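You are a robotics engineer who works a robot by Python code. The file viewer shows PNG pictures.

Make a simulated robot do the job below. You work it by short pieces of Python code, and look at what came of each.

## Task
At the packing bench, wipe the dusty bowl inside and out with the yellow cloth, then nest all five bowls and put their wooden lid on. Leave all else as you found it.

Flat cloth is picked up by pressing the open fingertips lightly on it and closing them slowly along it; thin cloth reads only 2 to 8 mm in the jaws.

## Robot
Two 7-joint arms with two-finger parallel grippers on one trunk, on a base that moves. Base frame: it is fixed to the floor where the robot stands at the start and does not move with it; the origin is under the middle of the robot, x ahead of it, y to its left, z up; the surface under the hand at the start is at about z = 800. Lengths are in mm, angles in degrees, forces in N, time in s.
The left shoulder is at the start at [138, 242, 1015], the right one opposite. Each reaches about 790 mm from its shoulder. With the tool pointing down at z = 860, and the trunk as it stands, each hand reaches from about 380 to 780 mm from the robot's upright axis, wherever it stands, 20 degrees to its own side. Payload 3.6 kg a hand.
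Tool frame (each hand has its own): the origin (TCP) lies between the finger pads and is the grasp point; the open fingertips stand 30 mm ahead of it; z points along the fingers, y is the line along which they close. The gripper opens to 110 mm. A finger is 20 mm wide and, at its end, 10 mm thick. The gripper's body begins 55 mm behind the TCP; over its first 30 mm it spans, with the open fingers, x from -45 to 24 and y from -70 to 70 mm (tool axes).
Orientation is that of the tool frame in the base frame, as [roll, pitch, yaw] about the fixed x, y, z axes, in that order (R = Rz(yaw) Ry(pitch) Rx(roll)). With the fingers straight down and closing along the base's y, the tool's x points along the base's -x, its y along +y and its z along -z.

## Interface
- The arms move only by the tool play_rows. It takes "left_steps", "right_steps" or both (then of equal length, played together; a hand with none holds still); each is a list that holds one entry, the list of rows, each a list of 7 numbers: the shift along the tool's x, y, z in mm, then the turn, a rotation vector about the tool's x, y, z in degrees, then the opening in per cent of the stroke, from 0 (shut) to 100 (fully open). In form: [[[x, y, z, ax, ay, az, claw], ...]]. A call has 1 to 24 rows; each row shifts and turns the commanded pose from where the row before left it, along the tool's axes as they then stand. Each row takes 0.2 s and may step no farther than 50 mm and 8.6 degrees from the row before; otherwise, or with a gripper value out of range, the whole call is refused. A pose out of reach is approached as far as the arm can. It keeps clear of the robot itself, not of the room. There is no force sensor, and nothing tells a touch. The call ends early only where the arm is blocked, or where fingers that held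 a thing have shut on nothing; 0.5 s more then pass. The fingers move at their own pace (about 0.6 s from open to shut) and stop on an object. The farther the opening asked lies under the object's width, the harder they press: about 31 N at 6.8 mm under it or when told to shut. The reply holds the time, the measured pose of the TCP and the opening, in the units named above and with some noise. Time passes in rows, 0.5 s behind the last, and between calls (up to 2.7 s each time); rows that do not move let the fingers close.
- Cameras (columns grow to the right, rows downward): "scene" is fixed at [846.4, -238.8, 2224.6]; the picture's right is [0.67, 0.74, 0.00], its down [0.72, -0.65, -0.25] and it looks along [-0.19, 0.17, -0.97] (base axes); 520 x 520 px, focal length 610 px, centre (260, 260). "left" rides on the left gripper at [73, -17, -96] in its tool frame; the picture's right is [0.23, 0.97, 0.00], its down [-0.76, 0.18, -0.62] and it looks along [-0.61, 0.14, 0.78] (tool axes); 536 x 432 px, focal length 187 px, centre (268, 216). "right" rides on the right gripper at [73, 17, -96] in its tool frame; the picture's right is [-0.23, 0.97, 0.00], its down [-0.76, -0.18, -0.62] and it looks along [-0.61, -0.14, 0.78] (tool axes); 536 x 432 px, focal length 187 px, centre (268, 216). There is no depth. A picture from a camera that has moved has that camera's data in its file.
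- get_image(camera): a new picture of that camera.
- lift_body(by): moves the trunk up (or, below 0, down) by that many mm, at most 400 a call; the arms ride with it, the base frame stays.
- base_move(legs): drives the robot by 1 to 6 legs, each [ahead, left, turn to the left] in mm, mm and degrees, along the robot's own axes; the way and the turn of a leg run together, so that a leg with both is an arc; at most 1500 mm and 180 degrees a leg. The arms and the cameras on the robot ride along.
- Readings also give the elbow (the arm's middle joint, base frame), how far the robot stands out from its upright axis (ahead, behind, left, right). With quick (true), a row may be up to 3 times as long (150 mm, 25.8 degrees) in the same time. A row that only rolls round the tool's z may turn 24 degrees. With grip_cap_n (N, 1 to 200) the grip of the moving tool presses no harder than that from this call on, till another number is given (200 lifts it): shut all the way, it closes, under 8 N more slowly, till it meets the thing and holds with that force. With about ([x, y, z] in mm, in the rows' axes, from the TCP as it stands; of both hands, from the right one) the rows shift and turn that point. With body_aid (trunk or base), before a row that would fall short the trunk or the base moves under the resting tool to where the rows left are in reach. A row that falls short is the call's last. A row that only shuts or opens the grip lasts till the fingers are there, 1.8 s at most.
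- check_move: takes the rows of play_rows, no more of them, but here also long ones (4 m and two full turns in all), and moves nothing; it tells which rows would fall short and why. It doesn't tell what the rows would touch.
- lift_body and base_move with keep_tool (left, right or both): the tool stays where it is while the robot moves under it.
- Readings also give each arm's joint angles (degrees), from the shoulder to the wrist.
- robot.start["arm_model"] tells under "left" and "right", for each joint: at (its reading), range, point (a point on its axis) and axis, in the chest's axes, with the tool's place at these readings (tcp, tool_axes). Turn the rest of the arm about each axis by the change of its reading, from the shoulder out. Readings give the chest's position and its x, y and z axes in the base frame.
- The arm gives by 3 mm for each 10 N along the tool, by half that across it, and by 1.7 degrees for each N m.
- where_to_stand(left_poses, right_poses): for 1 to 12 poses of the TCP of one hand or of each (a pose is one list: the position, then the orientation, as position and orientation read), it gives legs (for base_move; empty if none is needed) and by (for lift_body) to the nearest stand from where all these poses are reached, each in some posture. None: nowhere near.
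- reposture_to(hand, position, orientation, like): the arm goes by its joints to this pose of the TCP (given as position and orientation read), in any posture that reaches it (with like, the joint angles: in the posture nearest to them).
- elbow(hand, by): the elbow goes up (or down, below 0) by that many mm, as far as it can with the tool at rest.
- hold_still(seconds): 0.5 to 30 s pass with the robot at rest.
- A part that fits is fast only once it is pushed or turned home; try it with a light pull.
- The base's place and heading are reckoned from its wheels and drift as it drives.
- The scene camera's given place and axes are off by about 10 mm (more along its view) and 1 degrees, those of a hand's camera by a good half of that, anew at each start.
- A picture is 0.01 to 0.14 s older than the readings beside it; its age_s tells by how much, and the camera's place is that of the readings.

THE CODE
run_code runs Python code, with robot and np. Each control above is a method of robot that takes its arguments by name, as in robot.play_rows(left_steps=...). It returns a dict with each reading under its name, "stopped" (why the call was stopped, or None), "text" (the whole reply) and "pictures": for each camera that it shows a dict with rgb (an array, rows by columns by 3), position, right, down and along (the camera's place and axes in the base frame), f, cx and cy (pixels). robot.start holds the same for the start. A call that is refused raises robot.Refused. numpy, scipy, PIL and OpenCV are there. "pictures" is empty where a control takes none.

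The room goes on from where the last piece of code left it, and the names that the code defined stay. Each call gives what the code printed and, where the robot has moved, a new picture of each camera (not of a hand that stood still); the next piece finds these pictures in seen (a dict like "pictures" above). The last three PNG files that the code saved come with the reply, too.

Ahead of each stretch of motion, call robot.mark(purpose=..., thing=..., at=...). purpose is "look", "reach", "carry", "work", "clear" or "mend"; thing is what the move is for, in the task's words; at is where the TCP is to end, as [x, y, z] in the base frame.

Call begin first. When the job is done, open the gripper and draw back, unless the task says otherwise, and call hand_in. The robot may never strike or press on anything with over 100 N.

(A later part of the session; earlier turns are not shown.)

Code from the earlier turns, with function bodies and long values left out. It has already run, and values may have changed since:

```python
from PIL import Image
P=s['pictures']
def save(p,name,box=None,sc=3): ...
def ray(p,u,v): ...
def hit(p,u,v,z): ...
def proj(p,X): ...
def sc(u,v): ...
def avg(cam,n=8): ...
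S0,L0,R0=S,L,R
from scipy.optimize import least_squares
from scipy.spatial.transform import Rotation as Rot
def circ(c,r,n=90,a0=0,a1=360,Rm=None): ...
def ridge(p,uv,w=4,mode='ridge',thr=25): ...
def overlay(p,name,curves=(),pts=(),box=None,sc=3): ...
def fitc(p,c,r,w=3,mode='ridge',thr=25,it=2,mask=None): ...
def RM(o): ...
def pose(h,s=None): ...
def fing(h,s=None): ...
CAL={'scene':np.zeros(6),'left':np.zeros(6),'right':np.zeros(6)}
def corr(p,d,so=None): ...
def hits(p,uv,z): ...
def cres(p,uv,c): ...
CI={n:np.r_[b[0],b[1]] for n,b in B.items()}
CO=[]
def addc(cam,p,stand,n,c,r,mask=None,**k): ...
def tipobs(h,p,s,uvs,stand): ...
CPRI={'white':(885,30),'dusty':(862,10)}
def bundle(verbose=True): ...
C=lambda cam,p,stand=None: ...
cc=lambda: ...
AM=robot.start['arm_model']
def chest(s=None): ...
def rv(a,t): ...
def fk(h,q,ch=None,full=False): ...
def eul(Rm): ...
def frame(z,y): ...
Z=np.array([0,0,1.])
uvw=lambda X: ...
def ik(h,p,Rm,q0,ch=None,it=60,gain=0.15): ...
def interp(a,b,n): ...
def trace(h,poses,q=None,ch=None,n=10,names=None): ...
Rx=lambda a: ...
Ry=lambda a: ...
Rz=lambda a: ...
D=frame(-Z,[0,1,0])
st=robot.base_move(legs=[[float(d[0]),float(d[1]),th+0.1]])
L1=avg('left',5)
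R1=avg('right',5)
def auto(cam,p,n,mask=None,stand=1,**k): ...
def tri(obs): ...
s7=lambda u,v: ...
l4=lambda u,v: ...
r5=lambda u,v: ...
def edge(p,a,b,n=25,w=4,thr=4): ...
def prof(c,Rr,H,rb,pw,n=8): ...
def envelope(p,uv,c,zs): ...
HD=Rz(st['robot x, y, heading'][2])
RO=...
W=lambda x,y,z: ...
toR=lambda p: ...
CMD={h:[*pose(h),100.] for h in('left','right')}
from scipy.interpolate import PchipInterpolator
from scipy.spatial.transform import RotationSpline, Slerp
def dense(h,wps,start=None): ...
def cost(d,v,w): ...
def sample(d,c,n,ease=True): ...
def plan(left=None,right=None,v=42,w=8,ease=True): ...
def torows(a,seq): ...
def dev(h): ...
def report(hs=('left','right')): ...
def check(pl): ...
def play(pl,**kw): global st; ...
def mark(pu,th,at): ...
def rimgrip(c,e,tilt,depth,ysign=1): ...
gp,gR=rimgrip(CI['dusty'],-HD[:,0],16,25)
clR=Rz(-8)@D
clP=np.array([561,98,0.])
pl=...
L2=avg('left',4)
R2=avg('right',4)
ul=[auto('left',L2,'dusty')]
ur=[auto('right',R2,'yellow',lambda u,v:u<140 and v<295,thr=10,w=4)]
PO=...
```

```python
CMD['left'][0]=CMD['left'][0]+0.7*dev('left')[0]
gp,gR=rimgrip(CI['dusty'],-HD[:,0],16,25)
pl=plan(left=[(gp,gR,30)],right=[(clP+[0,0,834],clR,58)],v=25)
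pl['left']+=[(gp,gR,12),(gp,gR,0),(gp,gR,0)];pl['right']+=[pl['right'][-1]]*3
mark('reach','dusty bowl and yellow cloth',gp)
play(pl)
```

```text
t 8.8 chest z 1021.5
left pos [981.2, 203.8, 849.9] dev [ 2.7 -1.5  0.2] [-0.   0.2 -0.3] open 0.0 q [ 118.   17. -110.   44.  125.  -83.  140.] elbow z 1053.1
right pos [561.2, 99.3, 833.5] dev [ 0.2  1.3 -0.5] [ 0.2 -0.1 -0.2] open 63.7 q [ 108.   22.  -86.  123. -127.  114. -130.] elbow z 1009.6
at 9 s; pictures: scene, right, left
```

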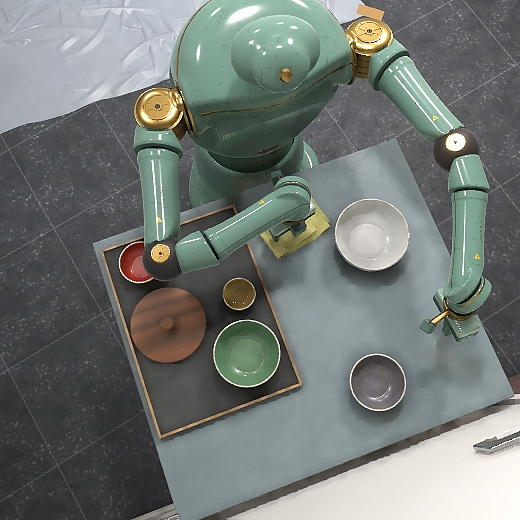

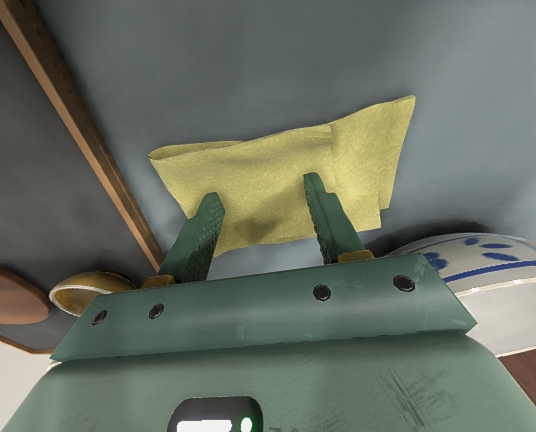

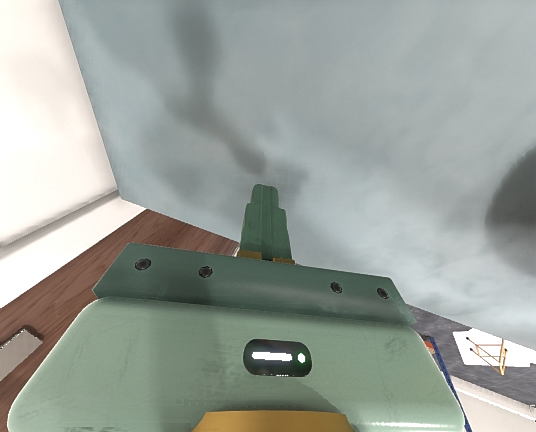

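```python
print(st['text'])
print({k:(v['age_s']) for k,v in st['pictures'].items()})
S2=avg('scene',6); Sc=C('scene',S2)
c0=hit(Sc,378,382,845)
c,r,uv,sd=fitc(Sc,c0,60.6,thr=15); print(c,r,sd,toR(c),c-CI['dusty'][:3])
if 'scene' in st['pictures']:
    print(fitc(C('scene',st['pictures']['scene']),c0,60.6,thr=15)[:2])
def enh(p,box,sc=8,sat=3):
    a=np.asarray(p['rgb'],float); g=a.mean(2,keepdims=True); a=(g+(a-g)*sat)*1.3
    im=Image.fromarray(a.clip(0,255).astype('uint8')).crop(box); return im.resize((im.width*sc,im.height*sc),Image.LANCZOS)
def side(name,*ims):
    o=Image.new('RGB',(sum(i.width for i in ims),max(i.height for i in ims)));x=0
    for i in ims:o.paste(i,(x,0));x+=i.width
    o.save(name)
side('a.png',enh(S0,(420,312,500,392)),enh(S2,(338,342,418,422)))
```

```text
t: 8.8
left_position: [981.2, 203.8, 849.9]
left_orientation: [-164.2, -0.1, -111.9]
left_opening: 0.0
left_joint angles: [118.4, 16.7, -109.8, 44.5, 125.3, -83.0, 140.4]
left_elbow: [717.2, 414.5, 1053.1]
right_position: [561.2, 99.3, 833.5]
right_orientation: [179.8, 0.1, 171.8]
right_opening: 63.7
right_joint angles: [107.7, 22.4, -86.5, 123.1, -127.4, 113.8, -129.9]
right_elbow: [476.6, -177.1, 1009.6]
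left joints allow a turn about the tool's z of: [320.0, -40.0]
right joints allow a turn about the tool's z of: [330.0, -50.0]
trunk travel left (down, up): [-135.0, 628.0]
robot x, y, heading: [193.0, 293.1, -21.6]
stands out: [806.0, 301.0, 379.0, 390.0]
chest position: [304.4, 247.0, 1021.5]
chest axes: [[0.8784, -0.3432, -0.3327], [0.3639, 0.9314, 0.0], [0.3099, -0.121, 0.943]]
{}
[962.2   0.1 845. ] 60.522288270031034 0.13576178192372645 [823.   10.5 845. ] [ -74.1 -182.3    0.1]
at 9 s; pictures: a.png
```

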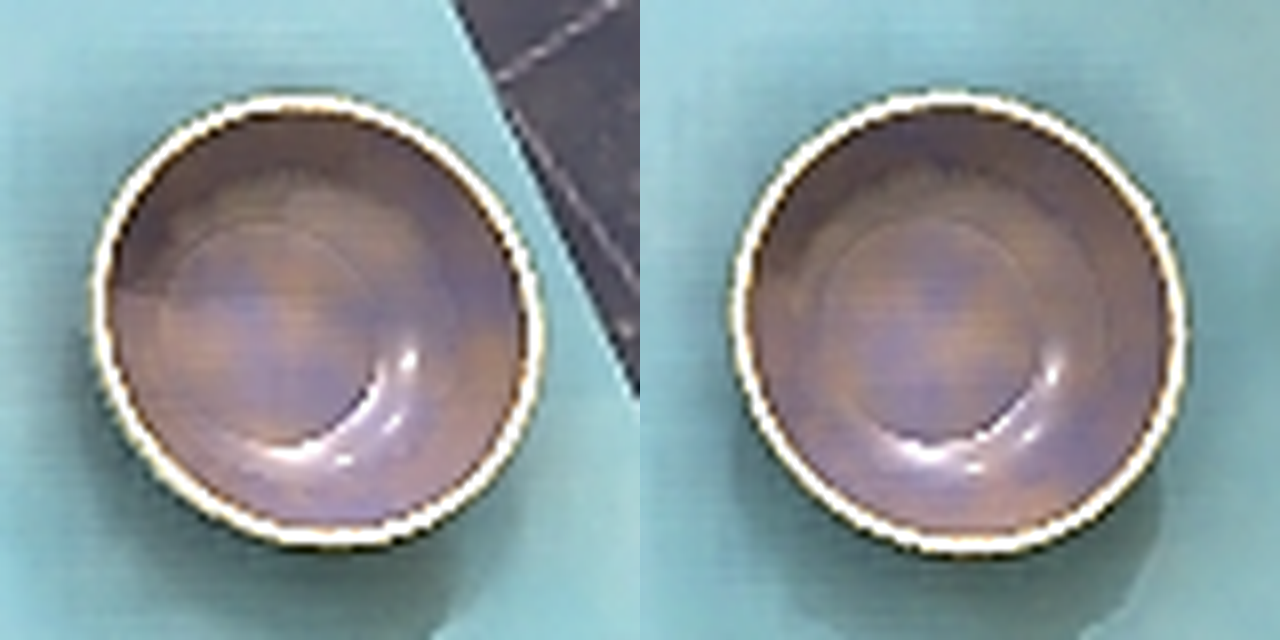

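```python
CI['dusty2']=np.r_[c[:2],844.9,60.6]; CO.append(('scene',S2,0,'dusty2',uv,.3)); CPRI['dusty2']=(845,1); CPRI.pop('dusty')
e=W(138,242,0)-CI['dusty2'][:3];e[2]=0;e/=np.linalg.norm(e)
gp2,gR2=rimgrip(CI['dusty2'],e,16,25)
pl=plan(left=[(gp2-gR2[:,2]*65+HD[:,1]*50,gR2,35),(gp2-gR2[:,2]*55,gR2,35),(gp2,gR2,30)])
check(pl)
print(np.linalg.norm(gp2-gR2[:,2]*190-W(138,242,1015)))
for q4 in(2,10,20,30,44): 
    pts=fk('left',[100,20,-100,q4,0,0,0],full=True)[2];print(q4,np.linalg.norm(pts[5]-pts[1]))
print(robot.where_to_stand(left_poses=[list(gp2)+list(eul(gR2))])['text'])
for h in AM: print(fk(h,st[h+'_joint angles'])[0]-st[h+'_position'])
```

```text
check 8 left hand would fall short: row 7 (row 7: the arm is stretched; short by 15.0 mm and 0.0 degrees; the last pose is in reach with the trunk moved by -50.0 mm; with body_aid the robot looks for a place from which the rows are in reach)
608.9118765976933
2 600.9791487536667
10 602.8533825616605
20 601.0727221090283
30 594.7247915108023
44 578.2637062058905
legs: [[0.0, 0.0, -30.0]]
by: 0.0
[0.1 0.  1.8]
[ 0.3 -0.9  1.1]
at 9 s; pictures: scene
```

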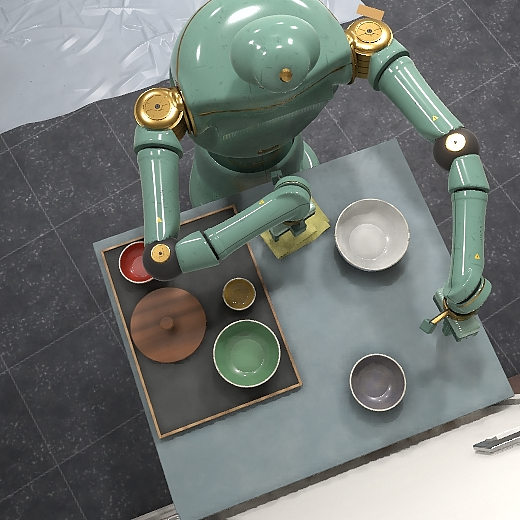

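```python
CMD['left'][0]=CMD['left'][0]+0.5*dev('left')[0]
e=W(138+35,242,0)-CI['dusty2'][:3];e[2]=0;e/=np.linalg.norm(e); eG=e
gp2,gR2=rimgrip(CI['dusty2'],e,16,25)
pre=gp2-gR2[:,2]*55-HD[:,0]*35
dl=dense('left',[((CMD['left'][0]+pre)/2+[0,0,32],interp(CMD['left'],(pre,gR2),2)[0][1],30),(pre,gR2,33)])
sl=sample(dl,cost(dl,40,8),11)
cp=clP+[0,0,830]
sr=[(cp,clR,58)]+[(cp,clR,g) for g in np.linspace(54,0,9)]+[(cp,clR,0)]
mark('mend','dusty bowl',gp2)
play({'left':sl,'right':sr})
```

```text
t 11.6 chest z 1021.4
left pos [871.5, 63.9, 905.4] dev [-0.2  0.1  2.8] [ 0.2 -0.3  0.4] open 35.7 q [ 124.    4. -106.   52.  129.  -88.  142.] elbow z 1083.9
right pos [560.5, 97.7, 834.1] dev [-0.5 -0.3  4.1] [ 0.1 -0.3  0.1] open 8.2 q [ 107.   22.  -86.  123. -129.  115. -131.] elbow z 1004.6
at 12 s; pictures: scene, right, left
```

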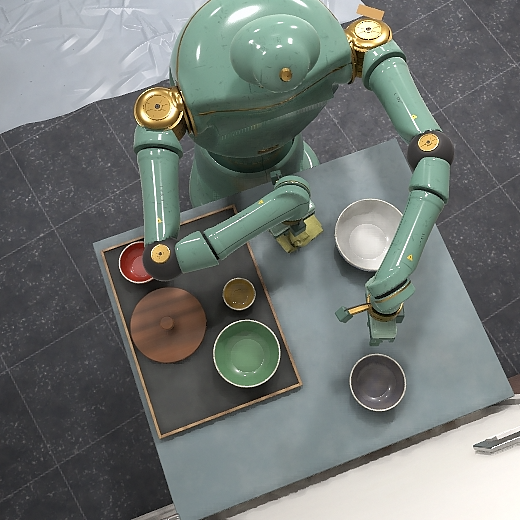

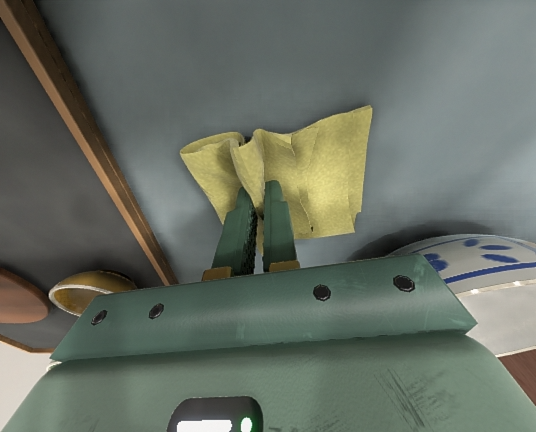

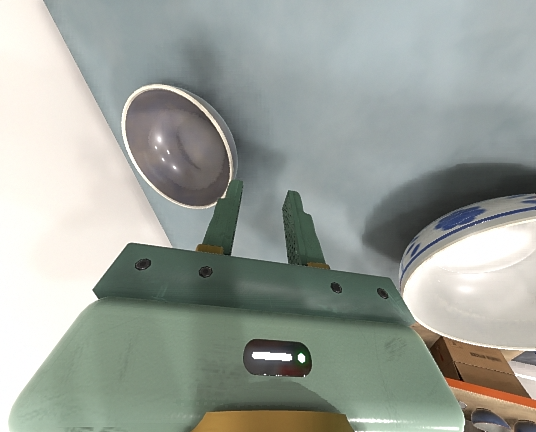

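```python
R3=seen['right']; L3=seen['left']; st3=dict(st)
save(R3,'a.png',(160,80,400,290),5)
CL_GRIP=(np.array(st['right_position']),clR)
auto('left',L3,'dusty2',lambda u,v:u<215 or v<175)
mark('carry','yellow cloth',W(440,-110,960))
play(plan(right=[(clP+[0,0,890],clR,0),(W(440,-110,960),HD@D,0)],v=35))
mark('mend','dusty bowl',gp2)
r=robot.base_move(legs=[[35,0,0]]); st={**st,**r}; print(r['text'])
```

```text
left dusty2 [962.2  -1.2 844.9] 60.8 79 0.17
t 13.2 chest z 1021.5
left pos [872.6, 62.8, 903.2] dev [ 0.9 -1.   0.6] [ 0.2 -0.3  0.4] open 35.7 q [ 124.    4. -106.   52.  129.  -88.  142.] elbow z 1091.7
right pos [562.8, 28.3, 961.0] dev [ 1.  -0.7  1. ] [ 0.5 -0.1 -0. ] open 6.2 q [ 122.   34.  -76.  119. -116.  127. -136.] elbow z 1082.4
t: 14.6
left_position: [904.6, 50.2, 904.9]
left_orientation: [-163.9, 0.3, -130.7]
left_opening: 35.7
left_joint angles: [124.1, 4.3, -105.7, 51.9, 128.7, -87.6, 142.4]
left_elbow: [723.6, 339.1, 1088.4]
right_position: [592.5, 16.0, 960.5]
right_orientation: [179.6, -0.1, 158.6]
right_opening: 6.2
right_joint angles: [121.6, 33.5, -76.5, 119.1, -116.1, 127.5, -136.3]
right_elbow: [462.0, -233.1, 1079.6]
trunk travel left (down, up): [-135.0, 628.0]
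robot x, y, heading: [221.0, 279.5, -21.3]
stands out: [761.0, 293.0, 312.0, 457.0]
chest position: [336.7, 234.0, 1021.0]
chest axes: [[0.8789, -0.3424, -0.3321], [0.363, 0.9318, 0.0001], [0.3094, -0.1207, 0.9432]]
at 15 s; pictures: scene, right, left, a.png
```

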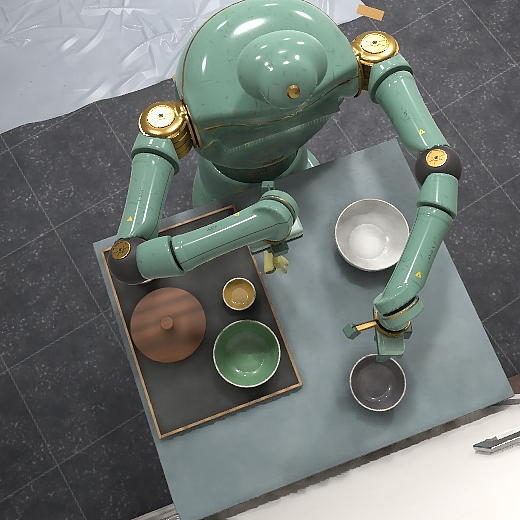

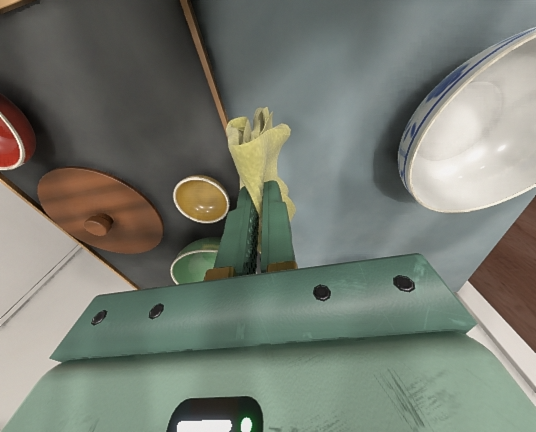

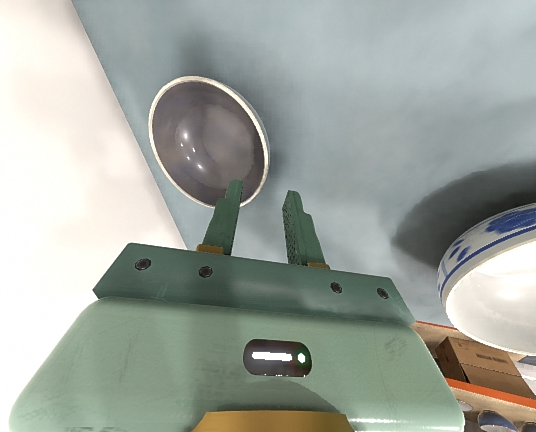

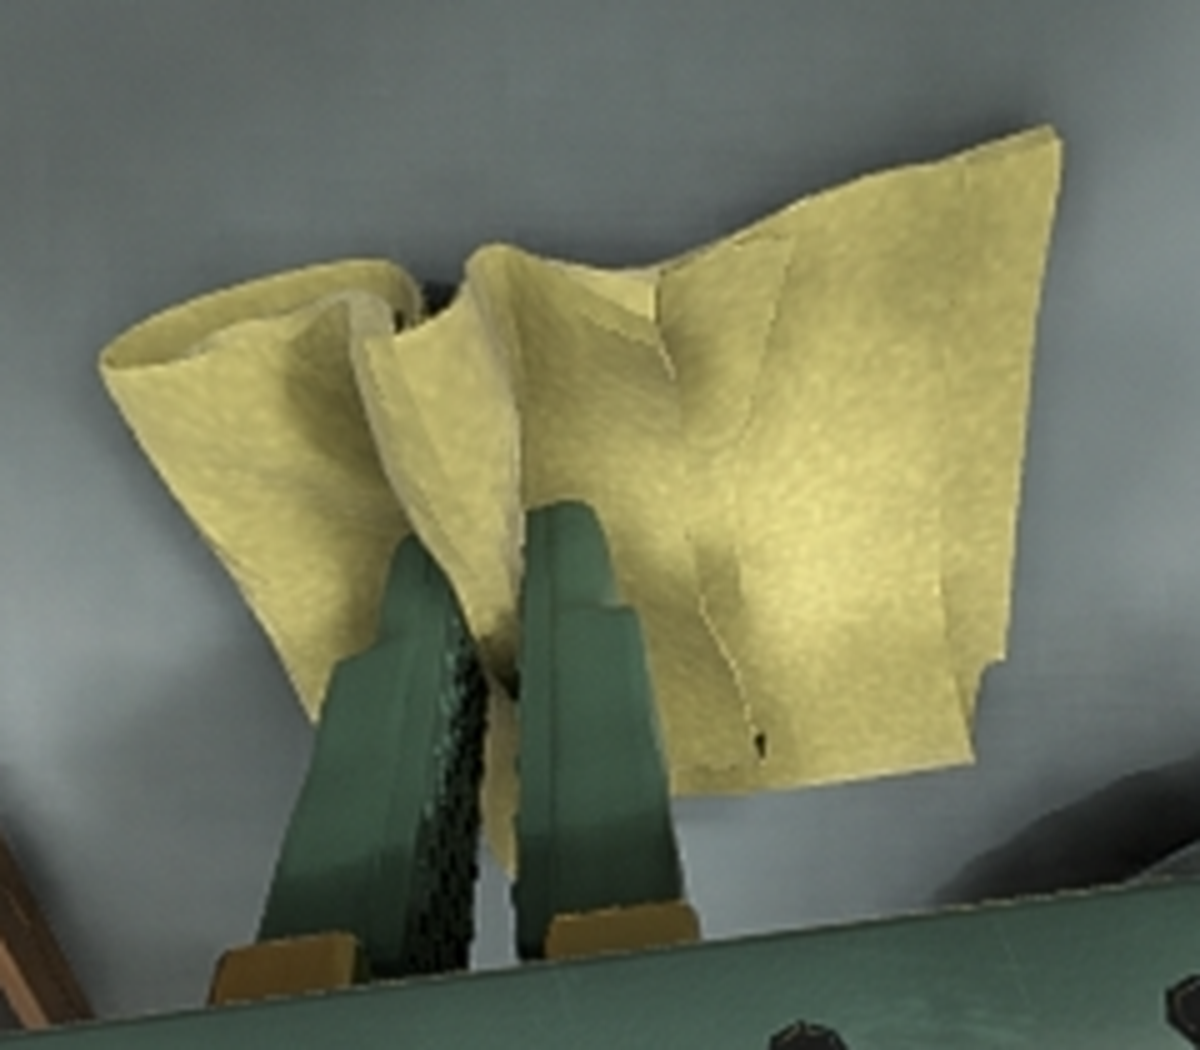

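```python
sh=np.array([32.3,-13.0,0]); RO=RO+sh
for h in CMD: CMD[h][0]=CMD[h][0]+sh
report()
L4=seen['left'];R4=seen['right'];S4=seen['scene']
def meas(cam,p,n,mask=None,**k):
    k.setdefault('w',5)
    c,r,uv,sd=fitc(C(cam,p),CI[n][:3],CI[n][3],mask=mask,**k); print(cam,n,c,'d',(c-CI[n][:3])[:2],round(r,1),len(uv),round(sd,2)); return c,r,uv
meas('left',L4,'dusty2',lambda u,v:u<210 or v<178)
meas('right',R4,'yellow');meas('scene',S4,'dusty2',lambda u,v:v>365,thr=15)
save(R4,'a.png',(190,90,330,290),5)
save(S4,'b.png',(230,190,330,290),8)
# nominal hand camera in tool frame
def camtool(h,p,s):
    pp,Rm=pose(h,s); return Rm.T@(p['position']-pp),Rm.T@np.stack([p['right'],p['down'],p['along']],1)
for h,p,s in[('left',L0,robot.start),('left',P['left'],robot.start),('left',L3,st3),('left',L4,st),('right',R0,robot.start),('right',R3,st3),('right',R4,st)]:
    a,b=camtool(h,p,s);print(h,a,np.round(b.T,3).tolist())
```

```text
left pos [904.6, 50.2, 904.9] dev [ 0.6 -0.6  2.3] [ 0.2 -0.3  0.5] open 35.7 q [ 124.    4. -106.   52.  129.  -88.  142.] elbow z 1088.4
right pos [592.5, 16.0, 960.5] dev [-1.6 -0.   0.5] [ 0.4 -0.1  0.2] open 6.2 q [ 122.   34.  -76.  119. -116.  128. -136.] elbow z 1079.6
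left dusty2 [961.9  -0.5 844.9] d [-0.3 -0.6] 60.6 67 0.16
right yellow [606.6 -98.4 832.4] d [-0.4 -2.5] 36.4 90 0.16
scene dusty2 [962.3   0.1 844.9] d [ 0.1 -0.1] 60.6 64 0.14
left [ 73.4 -16.3 -96.7] [[0.225, 0.974, 0.001], [-0.762, 0.177, -0.623], [-0.607, 0.139, 0.782]]
left [ 73.4 -16.3 -96.7] [[0.225, 0.974, 0.001], [-0.762, 0.177, -0.623], [-0.607, 0.139, 0.782]]
left [ 73.6 -16.9 -95.1] [[0.225, 0.974, 0.001], [-0.762, 0.176, -0.623], [-0.607, 0.139, 0.782]]
left [ 70.9 -16.1 -95.2] [[0.226, 0.974, -0.001], [-0.763, 0.176, -0.622], [-0.606, 0.141, 0.783]]
right [ 73.   15.8 -96.5] [[-0.228, 0.974, -0.001], [-0.76, -0.179, -0.625], [-0.608, -0.142, 0.781]]
right [ 72.2  15.7 -95.3] [[-0.228, 0.974, 0.0], [-0.762, -0.178, -0.623], [-0.606, -0.142, 0.783]]
right [ 70.3  15.7 -94.2] [[-0.228, 0.973, 0.0], [-0.761, -0.178, -0.624], [-0.607, -0.143, 0.782]]
at 15 s; pictures: a.png, b.png
```

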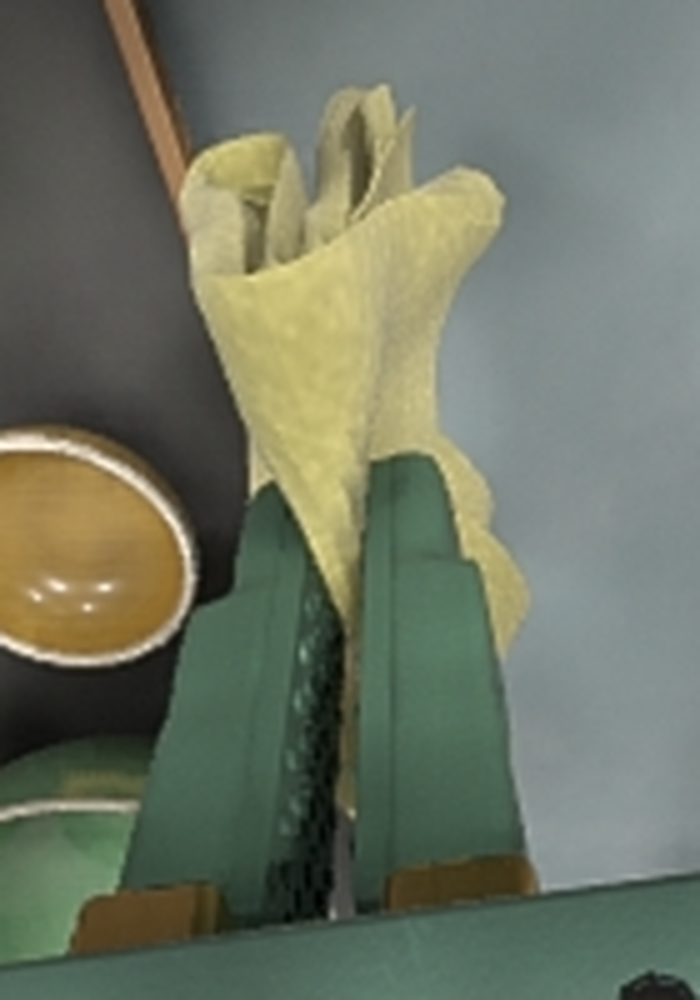

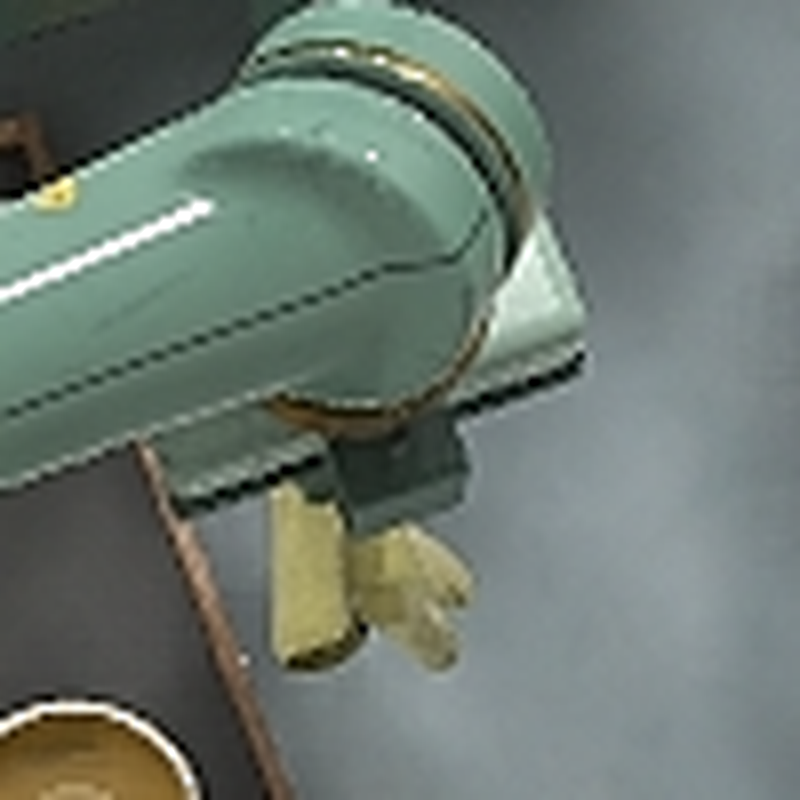

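```python
def orth(M):
    U_,_,V_=np.linalg.svd(np.array(M));return U_@V_
CT={'left':(np.array([73,-16.6,-96.]),orth(np.array([[0.226,0.974,0.0],[-0.762,0.177,-0.623],[-0.607,0.140,0.782]]).T)),
    'right':(np.array([72.8,16.6,-96.]),orth(np.array([[-0.227,0.974,0],[-0.761,-0.178,-0.623],[-0.607,-0.142,0.782]]).T))}
def cpose(h,p=None):
    p=p or robot.get_image(camera=h)['pictures'][h]
    Rm=orth(np.stack([p['right'],p['down'],p['along']],1))@CT[h][1].T
    return p['position']-Rm@CT[h][0],Rm
def dev(h):
    p,Rm=cpose(h); return p-CMD[h][0],Rot.from_matrix(Rm@CMD[h][1].T).as_rotvec(degrees=True)
def rebase(*hs):
    for h in hs or ('left','right'): CMD[h][0],CMD[h][1]=cpose(h)
print(cpose('left',L0)[0],cpose('left',L2)[0],cpose('left',L3)[0],cpose('left',L4)[0])
print(cpose('right',R0)[0],cpose('right',R2)[0],cpose('right',R3)[0],cpose('right',R4)[0])
report();rebase()
CI['dusty2'][:2]=[962,-0.4]
gp2,gR2=rimgrip(CI['dusty2'],eG,16,25)
mark('reach','dusty bowl',gp2)
play(plan(left=[(gp2,gR2,22)],v=22))
```

```text
[ 471.8  126.3 1028.8] [959.7 210.1 912.6] [871.6  63.  904.7] [905.7  51.9 904. ]
[ 430.2 -243.   982.4] [560.4  97.9 850. ] [560.8  96.7 833.3] [594.5  14.2 958.7]
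left pos [904.6, 50.2, 904.9] dev [1.7 1.1 1.4] [ 0.1 -0.2  0.5] open 35.7 q [ 124.    4. -106.   52.  129.  -88.  142.] elbow z 1088.4
right pos [592.5, 16.0, 960.5] dev [ 0.3 -1.9 -1.3] [ 0.4 -0.1  0.1] open 6.2 q [ 122.   34.  -76.  119. -116.  128. -136.] elbow z 1079.6
t 16.0 chest z 1020.9
left pos [914.0, 38.6, 850.8] dev [-1.7 -1.5  1.3] [ 0.2 -0.  -0. ] open 23.9 q [ 118.    1. -106.   45.  124.  -83.  138.] elbow z 1053.2
right pos [592.7, 16.1, 960.4] dev [-0.2  0.2  0.1] [-0. -0.  0.] open 6.2 q [ 122.   34.  -76.  119. -116.  128. -136.] elbow z 1079.6
at 16 s; pictures: scene, left
```

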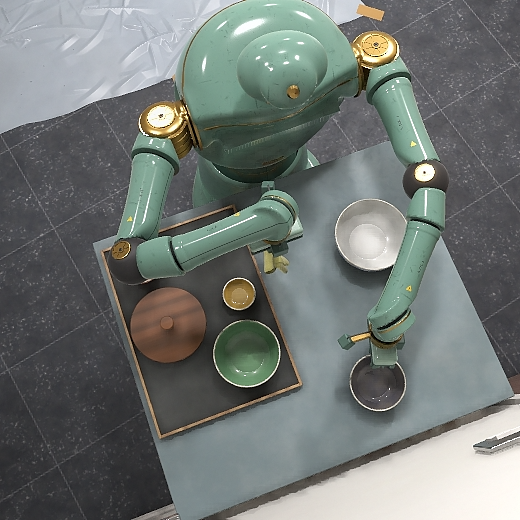

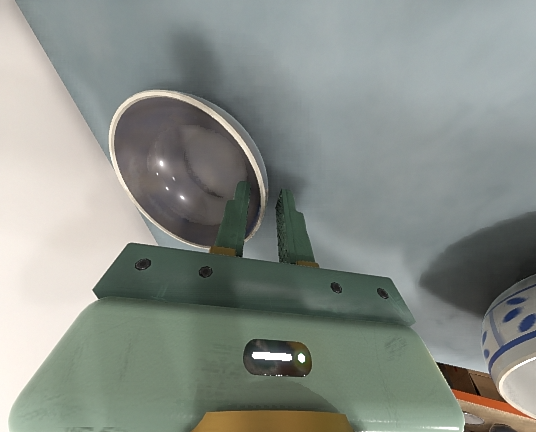

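```python
def toolcam(h,p):
    q=dict(p);q['position']=CT[h][0];q['right'],q['down'],q['along']=CT[h][1].T
    return corr(q,CAL[h])
def basis(n,e=(0,1,0)):
    n=np.array(n,float);n/=np.linalg.norm(n);e=np.array(e,float);e-=n*(e@n);e/=np.linalg.norm(e);return np.stack([e,np.cross(n,e),n],1)
from scipy.spatial import cKDTree
def fit3(q,c,n,r,mask=None,w=6,thr=25,free_r=False):
    x=np.r_[c,0,0,r]; B0=basis(n,(0,1,0.01))
    Rof=lambda x:B0@Rot.from_rotvec([x[3],x[4],0]).as_matrix()
    for it in range(3):
        uv=ridge(q,proj(q,circ(x[:3],x[5],120,Rm=Rof(x))),w if it<2 else min(w,5),thr=thr)
        if mask: uv=np.array([a for a in uv if mask(*a)])
        def res(x):
            cv=proj(q,circ(x[:3],x[5],720,Rm=Rof(x)));i=cKDTree(cv).query(uv)[1];t=cv[(i+1)%720]-cv[i-1];t/=np.linalg.norm(t,axis=1)[:,None];d=uv-cv[i]
            return np.r_[d[:,0]*t[:,1]-d[:,1]*t[:,0],(x[5]-r)*10]
        f=least_squares(res,x,loss='cauchy',f_scale=.5,x_scale=[1,1,1,.02,.02,1]);x=f.x
    g=abs(f.fun[:-1])<.8
    return x[:3],Rof(x)[:,2],uv[g],f.fun[:-1][g].std()
def inhand(h,c,n,r,p=None,**k):
    p=p or robot.get_image(camera=h)['pictures'][h]; q=toolcam(h,p)
    lim=(lambda u,v:v<240+(u-130)*.13) if h=='left' else (lambda u,v:v<293-(u-95)*.13)
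    c1,n1,uv,sd=fit3(q,c,n,r,lim,**k)
    print('in hand: c',c1,'d',c1-c,'n',np.round(n1,3).tolist(),'angle change',round(np.degrees(np.arccos(np.clip(n1@n/np.linalg.norm(n),-1,1))),1),len(uv),round(sd,2))
    return c1,n1,q
c_nom=gR2.T@(CI['dusty2'][:3]-gp2); n_nom=gR2.T@Z
c1,n1,q=inhand('left',c_nom,n_nom,60.6)
print('rim pt in tool',c1+basis(n1)[:,0]*60.6)
```

```text
in hand: c [ -1.6 -58.4  20.4] d [-1.6 -0.1 -1.3] n [-0.008, -0.279, -0.96] angle change 0.5 87 0.17
rim pt in tool [-1.8 -0.2  3.5]
at 16 s; pictures: none, as the robot has not moved
```

```python
p_=CMD['left'][0]+gR2@np.array([-1.5,0,1.2])
play({'left':[(p_,gR2,15),(p_,gR2,11),(p_,gR2,0),(p_,gR2,0)]})
c1,n1,q=inhand('left',c_nom,n_nom,60.6)
print('rim pt in tool',c1+basis(n1)[:,0]*60.6)
```

```text
t 17.1 chest z 1020.9
left pos [914.7, 38.7, 850.1] dev [-1.1 -1.2  1.6] [ 0.2 -0.1 -0.1] open 6.1 q [ 117.    1. -106.   45.  124.  -83.  138.] elbow z 1050.7
right pos [592.5, 16.0, 960.2] dev [-0.3  0.  -0.1] [ 0. -0. -0.] open 6.2 q [ 122.   34.  -76.  119. -116.  127. -136.] elbow z 1079.6
in hand: c [ -1.  -55.7  18.6] d [-1.   2.6 -3.1] n [-0.014, -0.279, -0.96] angle change 0.8 96 0.22
rim pt in tool [-1.3  2.5  1.7]
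at 17 s; pictures: scene, left
```

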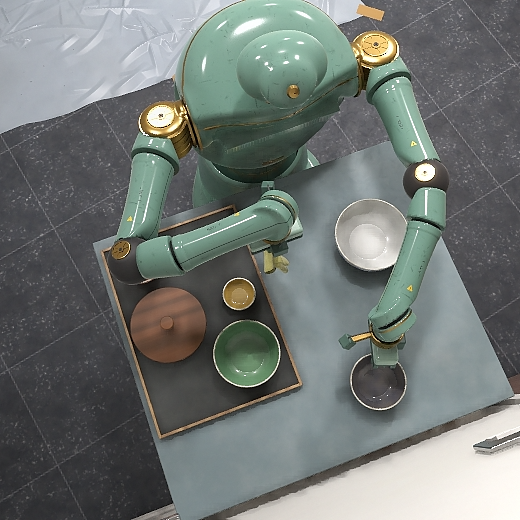

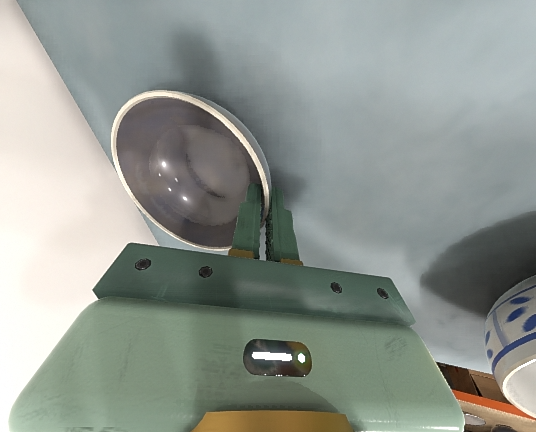

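```python
from scipy.optimize import minimize, brentq
from scipy.interpolate import CubicSpline
# mid-wall profile (r, z rel. to the fitted rim circle)
mp=np.array([(0,-42.7),(15,-42.7),(29,-42.7),(33,-42.4),(38,-40.4),(42.6,-37.5),(46.2,-34.5),(50.4,-29),(53.6,-23.3),(55.9,-17.5),(57.8,-11.6),(59.3,-5.8),(60.6,-0.5)])
ms=np.r_[0,np.cumsum(np.linalg.norm(np.diff(mp,axis=0),axis=1))]; PF=PchipInterpolator(ms,mp); SM=ms[-1]
ptree=cKDTree(PF(np.linspace(0,SM,600))); HT=1.9
def bsdf(X): return ptree.query(np.stack([np.hypot(X[:,0],X[:,1]),X[:,2]],1))[0]-HT
def surf(th,s,side):  # side +1 inside, -1 outside ; bowl frame x=e,y=t,z=a
    r,z=PF(s);d=PF(min(s+2,SM))-PF(max(s-2,0));d/=np.linalg.norm(d);n=np.array([-d[1],d[0]])*side
    c,s_=np.cos(np.radians(th)),np.sin(np.radians(th));N=np.array([n[0]*c,n[0]*s_,n[1]])
    return np.array([r*c,r*s_,z])+N*HT,N
def boxes(h,o=6.2):
    cy=-17 if h=='left' else 17
    return [((-10,-o/2-10,6),(10,o/2+10,30)),((-10,-o/2-17,-55),(10,o/2+17,8)),((-24,-58,-118),(24,58,-55)),((-45,-24,-112),(-24,24,-58)),((58,cy-20,-135),(102,cy+20,-86)),((30,cy-15,-175),(90,cy+15,-120)),((-42,-42,-240),(42,42,-115))]
def boxpts(b,step):
    ax=[np.linspace(b[0][k],b[1][k],int(np.ceil((b[1][k]-b[0][k])/step))+1) for k in range(3)]
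    g=np.stack(np.meshgrid(*ax,indexing='ij'),-1).reshape(-1,3)
    return g[((g==b[0])|(g==b[1])).any(1)]
BR=boxes('right');BL=boxes('left')
TIP=boxpts(BR[0],4); SHANK=boxpts(BR[1],5); BODY=np.vstack([boxpts(b,9) for b in BR[2:]])
def boxsdf(X,bs):
    d=np.full(len(X),1e9)
    for lo,hi in bs:
        q=np.maximum(np.array(lo)-X,X-np.array(hi)); d=np.minimum(d,np.linalg.norm(np.maximum(q,0),axis=1)+np.minimum(q.max(1),0))
    return d
def setgrip(c,n):
    global GB
    e=-c+np.array([0,0,10]); GB=(np.array(c),basis(n,e))   # bowl frame in left tool frame
setgrip(c1,n1)
def clear(p,Rm):
    toL=lambda X:(X@Rm.T+p)@GB[1].T+GB[0]
    return dict(tip=bsdf(TIP@Rm.T+p).min(),shank=bsdf(SHANK@Rm.T+p).min(),body=bsdf(BODY@Rm.T+p).min(),ff=boxsdf(toL(np.vstack([TIP,SHANK])),BL).min(),hh=boxsdf(toL(BODY),BL).min())
def place(th,s,side,Rm,gap):
    X,N=surf(th,s,side); T=(TIP-[0,0,30])@Rm.T
    d=gap+max(0,-(T@N).min())
    for k in range(6): d+=gap-sgn(X+N*d+T,side).min()
    return X+N*d-Rm[:,2]*30
def sgn(X,side):
    rz=np.stack([np.hypot(X[:,0],X[:,1]),X[:,2]],1);d,i=ptree.query(rz);P_=ptree.data;t=P_[np.minimum(i+1,599)]-P_[np.maximum(i-1,0)];v=rz-P_[i]
    sg=np.sign(-t[:,1]*v[:,0]+t[:,0]*v[:,1])*side; sg[i==599]=1
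    return d*sg-HT
# right tool in bowl frame: y along e, z down
DB=frame([0,0,-1],[1,0,0])
def oriIn(be,ga,ps=0): return Ry(-be)@Rx(ga)@Rz(ps)@DB
print(SM,oriIn(30,0)[:,2],oriIn(0,20)[:,2])
for s_ in(0,20,42,58,74):
  for th in(180,135,90,60,35,0,-35,-60,-90):
    if s_==0 and th!=0: continue
    X,N=surf(th,s_,1); ga=X[1]*.3; o=[]
    for be in(0,10,20,30,40,50):
        Rm=oriIn(be,ga);c_=clear(place(th,s_,1,Rm,3),Rm);o.append('%3d/%3d/%3d/%3d'%(c_['shank'],c_['body'],c_['ff'],c_['hh']))
    print(s_,th,PF(s_),' | '.join(o))
```

```text
85.86316785831815 [ 0.5  0.  -0.9] [ 0.   0.3 -0.9]
0 0 [  0.  -42.7]  25/ 45/ 16/-22 |  23/ 38/ 22/-14 |  21/ 31/ 25/ -3 |  14/ 26/ 26/ 10 |   5/ 22/ 27/ 28 |  -1/ 19/ 29/ 45
20 180 [ 20.  -42.7]  12/ 46/ 29/-15 |   8/ 42/ 38/  0 |   4/ 39/ 45/ 13 |  -1/ 36/ 46/ 30 |  -1/ 35/ 47/ 48 |  -1/ 34/ 49/ 65
20 135 [ 20.  -42.7]  13/ 45/ 25/-19 |   9/ 40/ 32/ -5 |   6/ 36/ 39/  8 |   0/ 32/ 40/ 23 |  -1/ 30/ 41/ 41 |  -1/ 29/ 43/ 58
20 90 [ 20.  -42.7]  19/ 43/ 17/-22 |  16/ 36/ 22/-15 |  14/ 30/ 25/ -3 |   9/ 24/ 26/  9 |   2/ 20/ 27/ 26 |  -1/ 17/ 29/ 43
20 60 [ 20.  -42.7]  14/ 44/  7/-21 |  19/ 35/ 12/-20 |  20/ 27/ 16/ -8 |  18/ 20/ 16/  0 |  10/ 14/ 17/ 16 |   0/ 10/ 19/ 34
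20 35 [ 20.  -42.7]  12/ 45/  0/-21 |  17/ 35/  6/-21 |  21/ 25/ 10/-13 |  18/ 17/  9/ -2 |  15/ 11/ 11/ 10 |   5/  6/ 13/ 28
20 0 [ 20.  -42.7]  12/ 46/ -1/-23 |  17/ 36/  2/-22 |  21/ 25/  7/-16 |  18/ 16/  6/ -2 |  15/  9/  7/  8 |   8/  3/ 10/ 25
20 -35 [ 20.  -42.7]  12/ 45/  0/-21 |  17/ 35/  6/-22 |  21/ 25/ 10/-13 |  18/ 17/  9/ -2 |  15/ 11/ 11/ 11 |   5/  6/ 13/ 28
20 -60 [ 20.  -42.7]  14/ 44/  7/-23 |  19/ 35/ 12/-20 |  20/ 27/ 16/ -8 |  18/ 20/ 15/  0 |  10/ 14/ 17/ 17 |   0/ 10/ 19/ 34
20 -90 [ 20.  -42.7]  19/ 43/ 17/-23 |  16/ 36/ 22/-15 |  14/ 30/ 25/ -3 |   9/ 24/ 25/  9 |   2/ 20/ 26/ 26 |  -1/ 17/ 28/ 44
42 180 [ 41.1 -38.6]   4/ 57/ 32/ -5 |   0/ 54/ 45/  7 |  -1/ 51/ 56/ 24 |  -1/ 49/ 56/ 41 |  -1/ 48/ 55/ 56 |  -1/ 46/ 54/ 72
42 135 [ 41.1 -38.6]   6/ 54/ 23/-12 |   3/ 49/ 36/  0 |   0/ 44/ 46/ 12 |  -1/ 40/ 47/ 29 |  -1/ 39/ 48/ 46 |  -1/ 37/ 47/ 61
42 90 [ 41.1 -38.6]  12/ 48/ 13/-23 |  10/ 39/ 17/-15 |   8/ 31/ 26/ -5 |   7/ 24/ 28/  7 |   2/ 19/ 29/ 24 |  -1/ 15/ 31/ 40
42 60 [ 41.1 -38.6]   8/ 52/  2/-22 |  11/ 40/  6/-23 |  13/ 25/ 10/-15 |  14/ 15/ 12/ -3 |  12/  8/ 13/  8 |   4/  3/ 15/ 25
42 35 [ 41.1 -38.6]   5/ 55/ -5/-21 |   8/ 44/ -3/-21 |  12/ 28/  0/-21 |  14/ 11/  0/-11 |  15/  2/  0/  0 |  11/  0/  2/ 16
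42 0 [ 41.1 -38.6]   4/ 57/ -9/-23 |   7/ 47/ -7/-22 |  11/ 30/ -5/-22 |  14/ 13/ -4/-14 |  15/  1/ -3/ -3 |  11/ -1/ -3/ 12
42 -35 [ 41.1 -38.6]   5/ 55/ -5/-22 |   8/ 44/ -3/-23 |  12/ 28/  0/-23 |  14/ 11/  0/-11 |  15/  2/  0/  0 |  11/  0/  2/ 16
42 -60 [ 41.1 -38.6]   8/ 52/  3/-23 |  11/ 40/  6/-23 |  13/ 25/ 10/-15 |  14/ 15/ 12/ -3 |  12/  8/ 13/  8 |   4/  3/ 15/ 25
42 -90 [ 41.1 -38.6]  12/ 48/ 14/-22 |  10/ 39/ 17/-14 |   8/ 31/ 26/ -4 |   7/ 24/ 28/  7 |   2/ 19/ 29/ 24 |  -1/ 15/ 30/ 41
58 180 [ 51.7 -26.8]   3/ 65/ 34/ -2 |   0/ 62/ 48/ 12 |   0/ 58/ 59/ 29 |  -1/ 56/ 57/ 44 |  -1/ 52/ 55/ 59 |  -1/ 49/ 54/ 73
58 135 [ 51.7 -26.8]   7/ 59/ 23/-11 |   3/ 55/ 37/  0 |   0/ 50/ 49/ 15 |  -1/ 45/ 49/ 32 |  -1/ 42/ 48/ 47 |  -1/ 39/ 47/ 62
58 90 [ 51.7 -26.8]  11/ 54/  5/-22 |   9/ 45/ 14/-17 |   7/ 36/ 28/ -6 |   6/ 28/ 31/  7 |   3/ 22/ 32/ 23 |  -1/ 17/ 32/ 39
58 60 [ 51.7 -26.8]   8/ 57/ -1/-23 |  11/ 47/  0/-23 |  14/ 32/ 10/-19 |  15/ 19/ 14/ -9 |  12/  8/ 17/  4 |   9/  3/ 18/ 20
58 35 [ 51.7 -26.8]   6/ 61/ -5/-21 |  10/ 52/ -3/-21 |  13/ 36/ -2/-21 |  16/ 20/  0/-16 |  17/  4/  2/ -4 |  17/  0/  3/  9
58 0 [ 51.7 -26.8]   3/ 65/ -9/-23 |   7/ 56/ -9/-23 |  11/ 40/ -9/-22 |  14/ 23/ -8/-19 |  17/  5/ -8/ -9 |  17/  0/ -8/  4
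58 -35 [ 51.7 -26.8]   6/ 62/ -5/-22 |  10/ 52/ -3/-23 |  13/ 36/ -1/-23 |  16/ 20/  0/-16 |  17/  4/  2/ -4 |  17/  0/  3/  9
58 -60 [ 51.7 -26.8]   8/ 58/  0/-23 |  11/ 47/  0/-23 |  14/ 32/  9/-18 |  15/ 19/ 14/ -9 |  12/  8/ 17/  4 |   9/  3/ 18/ 21
58 -90 [ 51.7 -26.8]  11/ 54/  7/-22 |   9/ 45/ 13/-17 |   7/ 36/ 27/ -7 |   6/ 28/ 31/  7 |   3/ 22/ 32/ 23 |  -1/ 17/ 32/ 39
74 180 [ 57.7 -12. ]  13/ 76/ 38/  1 |  10/ 73/ 50/ 19 |   7/ 70/ 59/ 35 |   3/ 66/ 61/ 51 |   0/ 62/ 59/ 65 |  -1/ 56/ 57/ 78
74 135 [ 57.7 -12. ]  15/ 69/ 25/ -9 |  11/ 65/ 37/  3 |   6/ 59/ 48/ 20 |   1/ 55/ 51/ 37 |  -1/ 50/ 50/ 52 |  -1/ 45/ 49/ 65
74 90 [ 57.7 -12. ]  17/ 65/ -1/-22 |  13/ 55/ 11/-18 |   9/ 45/ 24/ -7 |   6/ 36/ 32/  9 |   4/ 28/ 33/ 25 |   1/ 22/ 33/ 40
74 60 [ 57.7 -12. ]  16/ 66/-10/-23 |  20/ 57/ -5/-23 |  20/ 43/  4/-21 |  17/ 28/ 16/ -9 |  14/ 15/ 18/  5 |  11/  5/ 19/ 19
74 35 [ 57.7 -12. ]  14/ 71/-15/-28 |  18/ 63/-13/-23 |  21/ 47/ -4/-23 |  23/ 31/  1/-17 |  23/ 14/  2/ -4 |  22/  0/  4/  9
74 0 [ 57.7 -12. ]  13/ 76/-18/-29 |  16/ 68/-16/-23 |  19/ 52/-10/-22 |  22/ 35/ -8/-22 |  23/ 18/ -8/ -9 |  24/  0/ -8/  4
74 -35 [ 57.7 -12. ]  14/ 72/-15/-27 |  18/ 63/-13/-23 |  21/ 47/ -5/-23 |  23/ 31/  1/-18 |  23/ 14/  3/ -4 |  22/  0/  4/  9
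74 -60 [ 57.7 -12. ]  16/ 68/ -9/-22 |  20/ 57/ -5/-21 |  20/ 43/  4/-22 |  17/ 28/ 16/ -9 |  14/ 15/ 18/  5 |  11/  5/ 20/ 20
74 -90 [ 57.7 -12. ]  17/ 65/ -1/-23 |  13/ 55/ 11/-18 |   9/ 45/ 23/ -7 |   6/ 36/ 33/  9 |   4/ 28/ 33/ 25 |   1/ 22/ 34/ 40
at 17 s; pictures: none, as the robot has not moved
```

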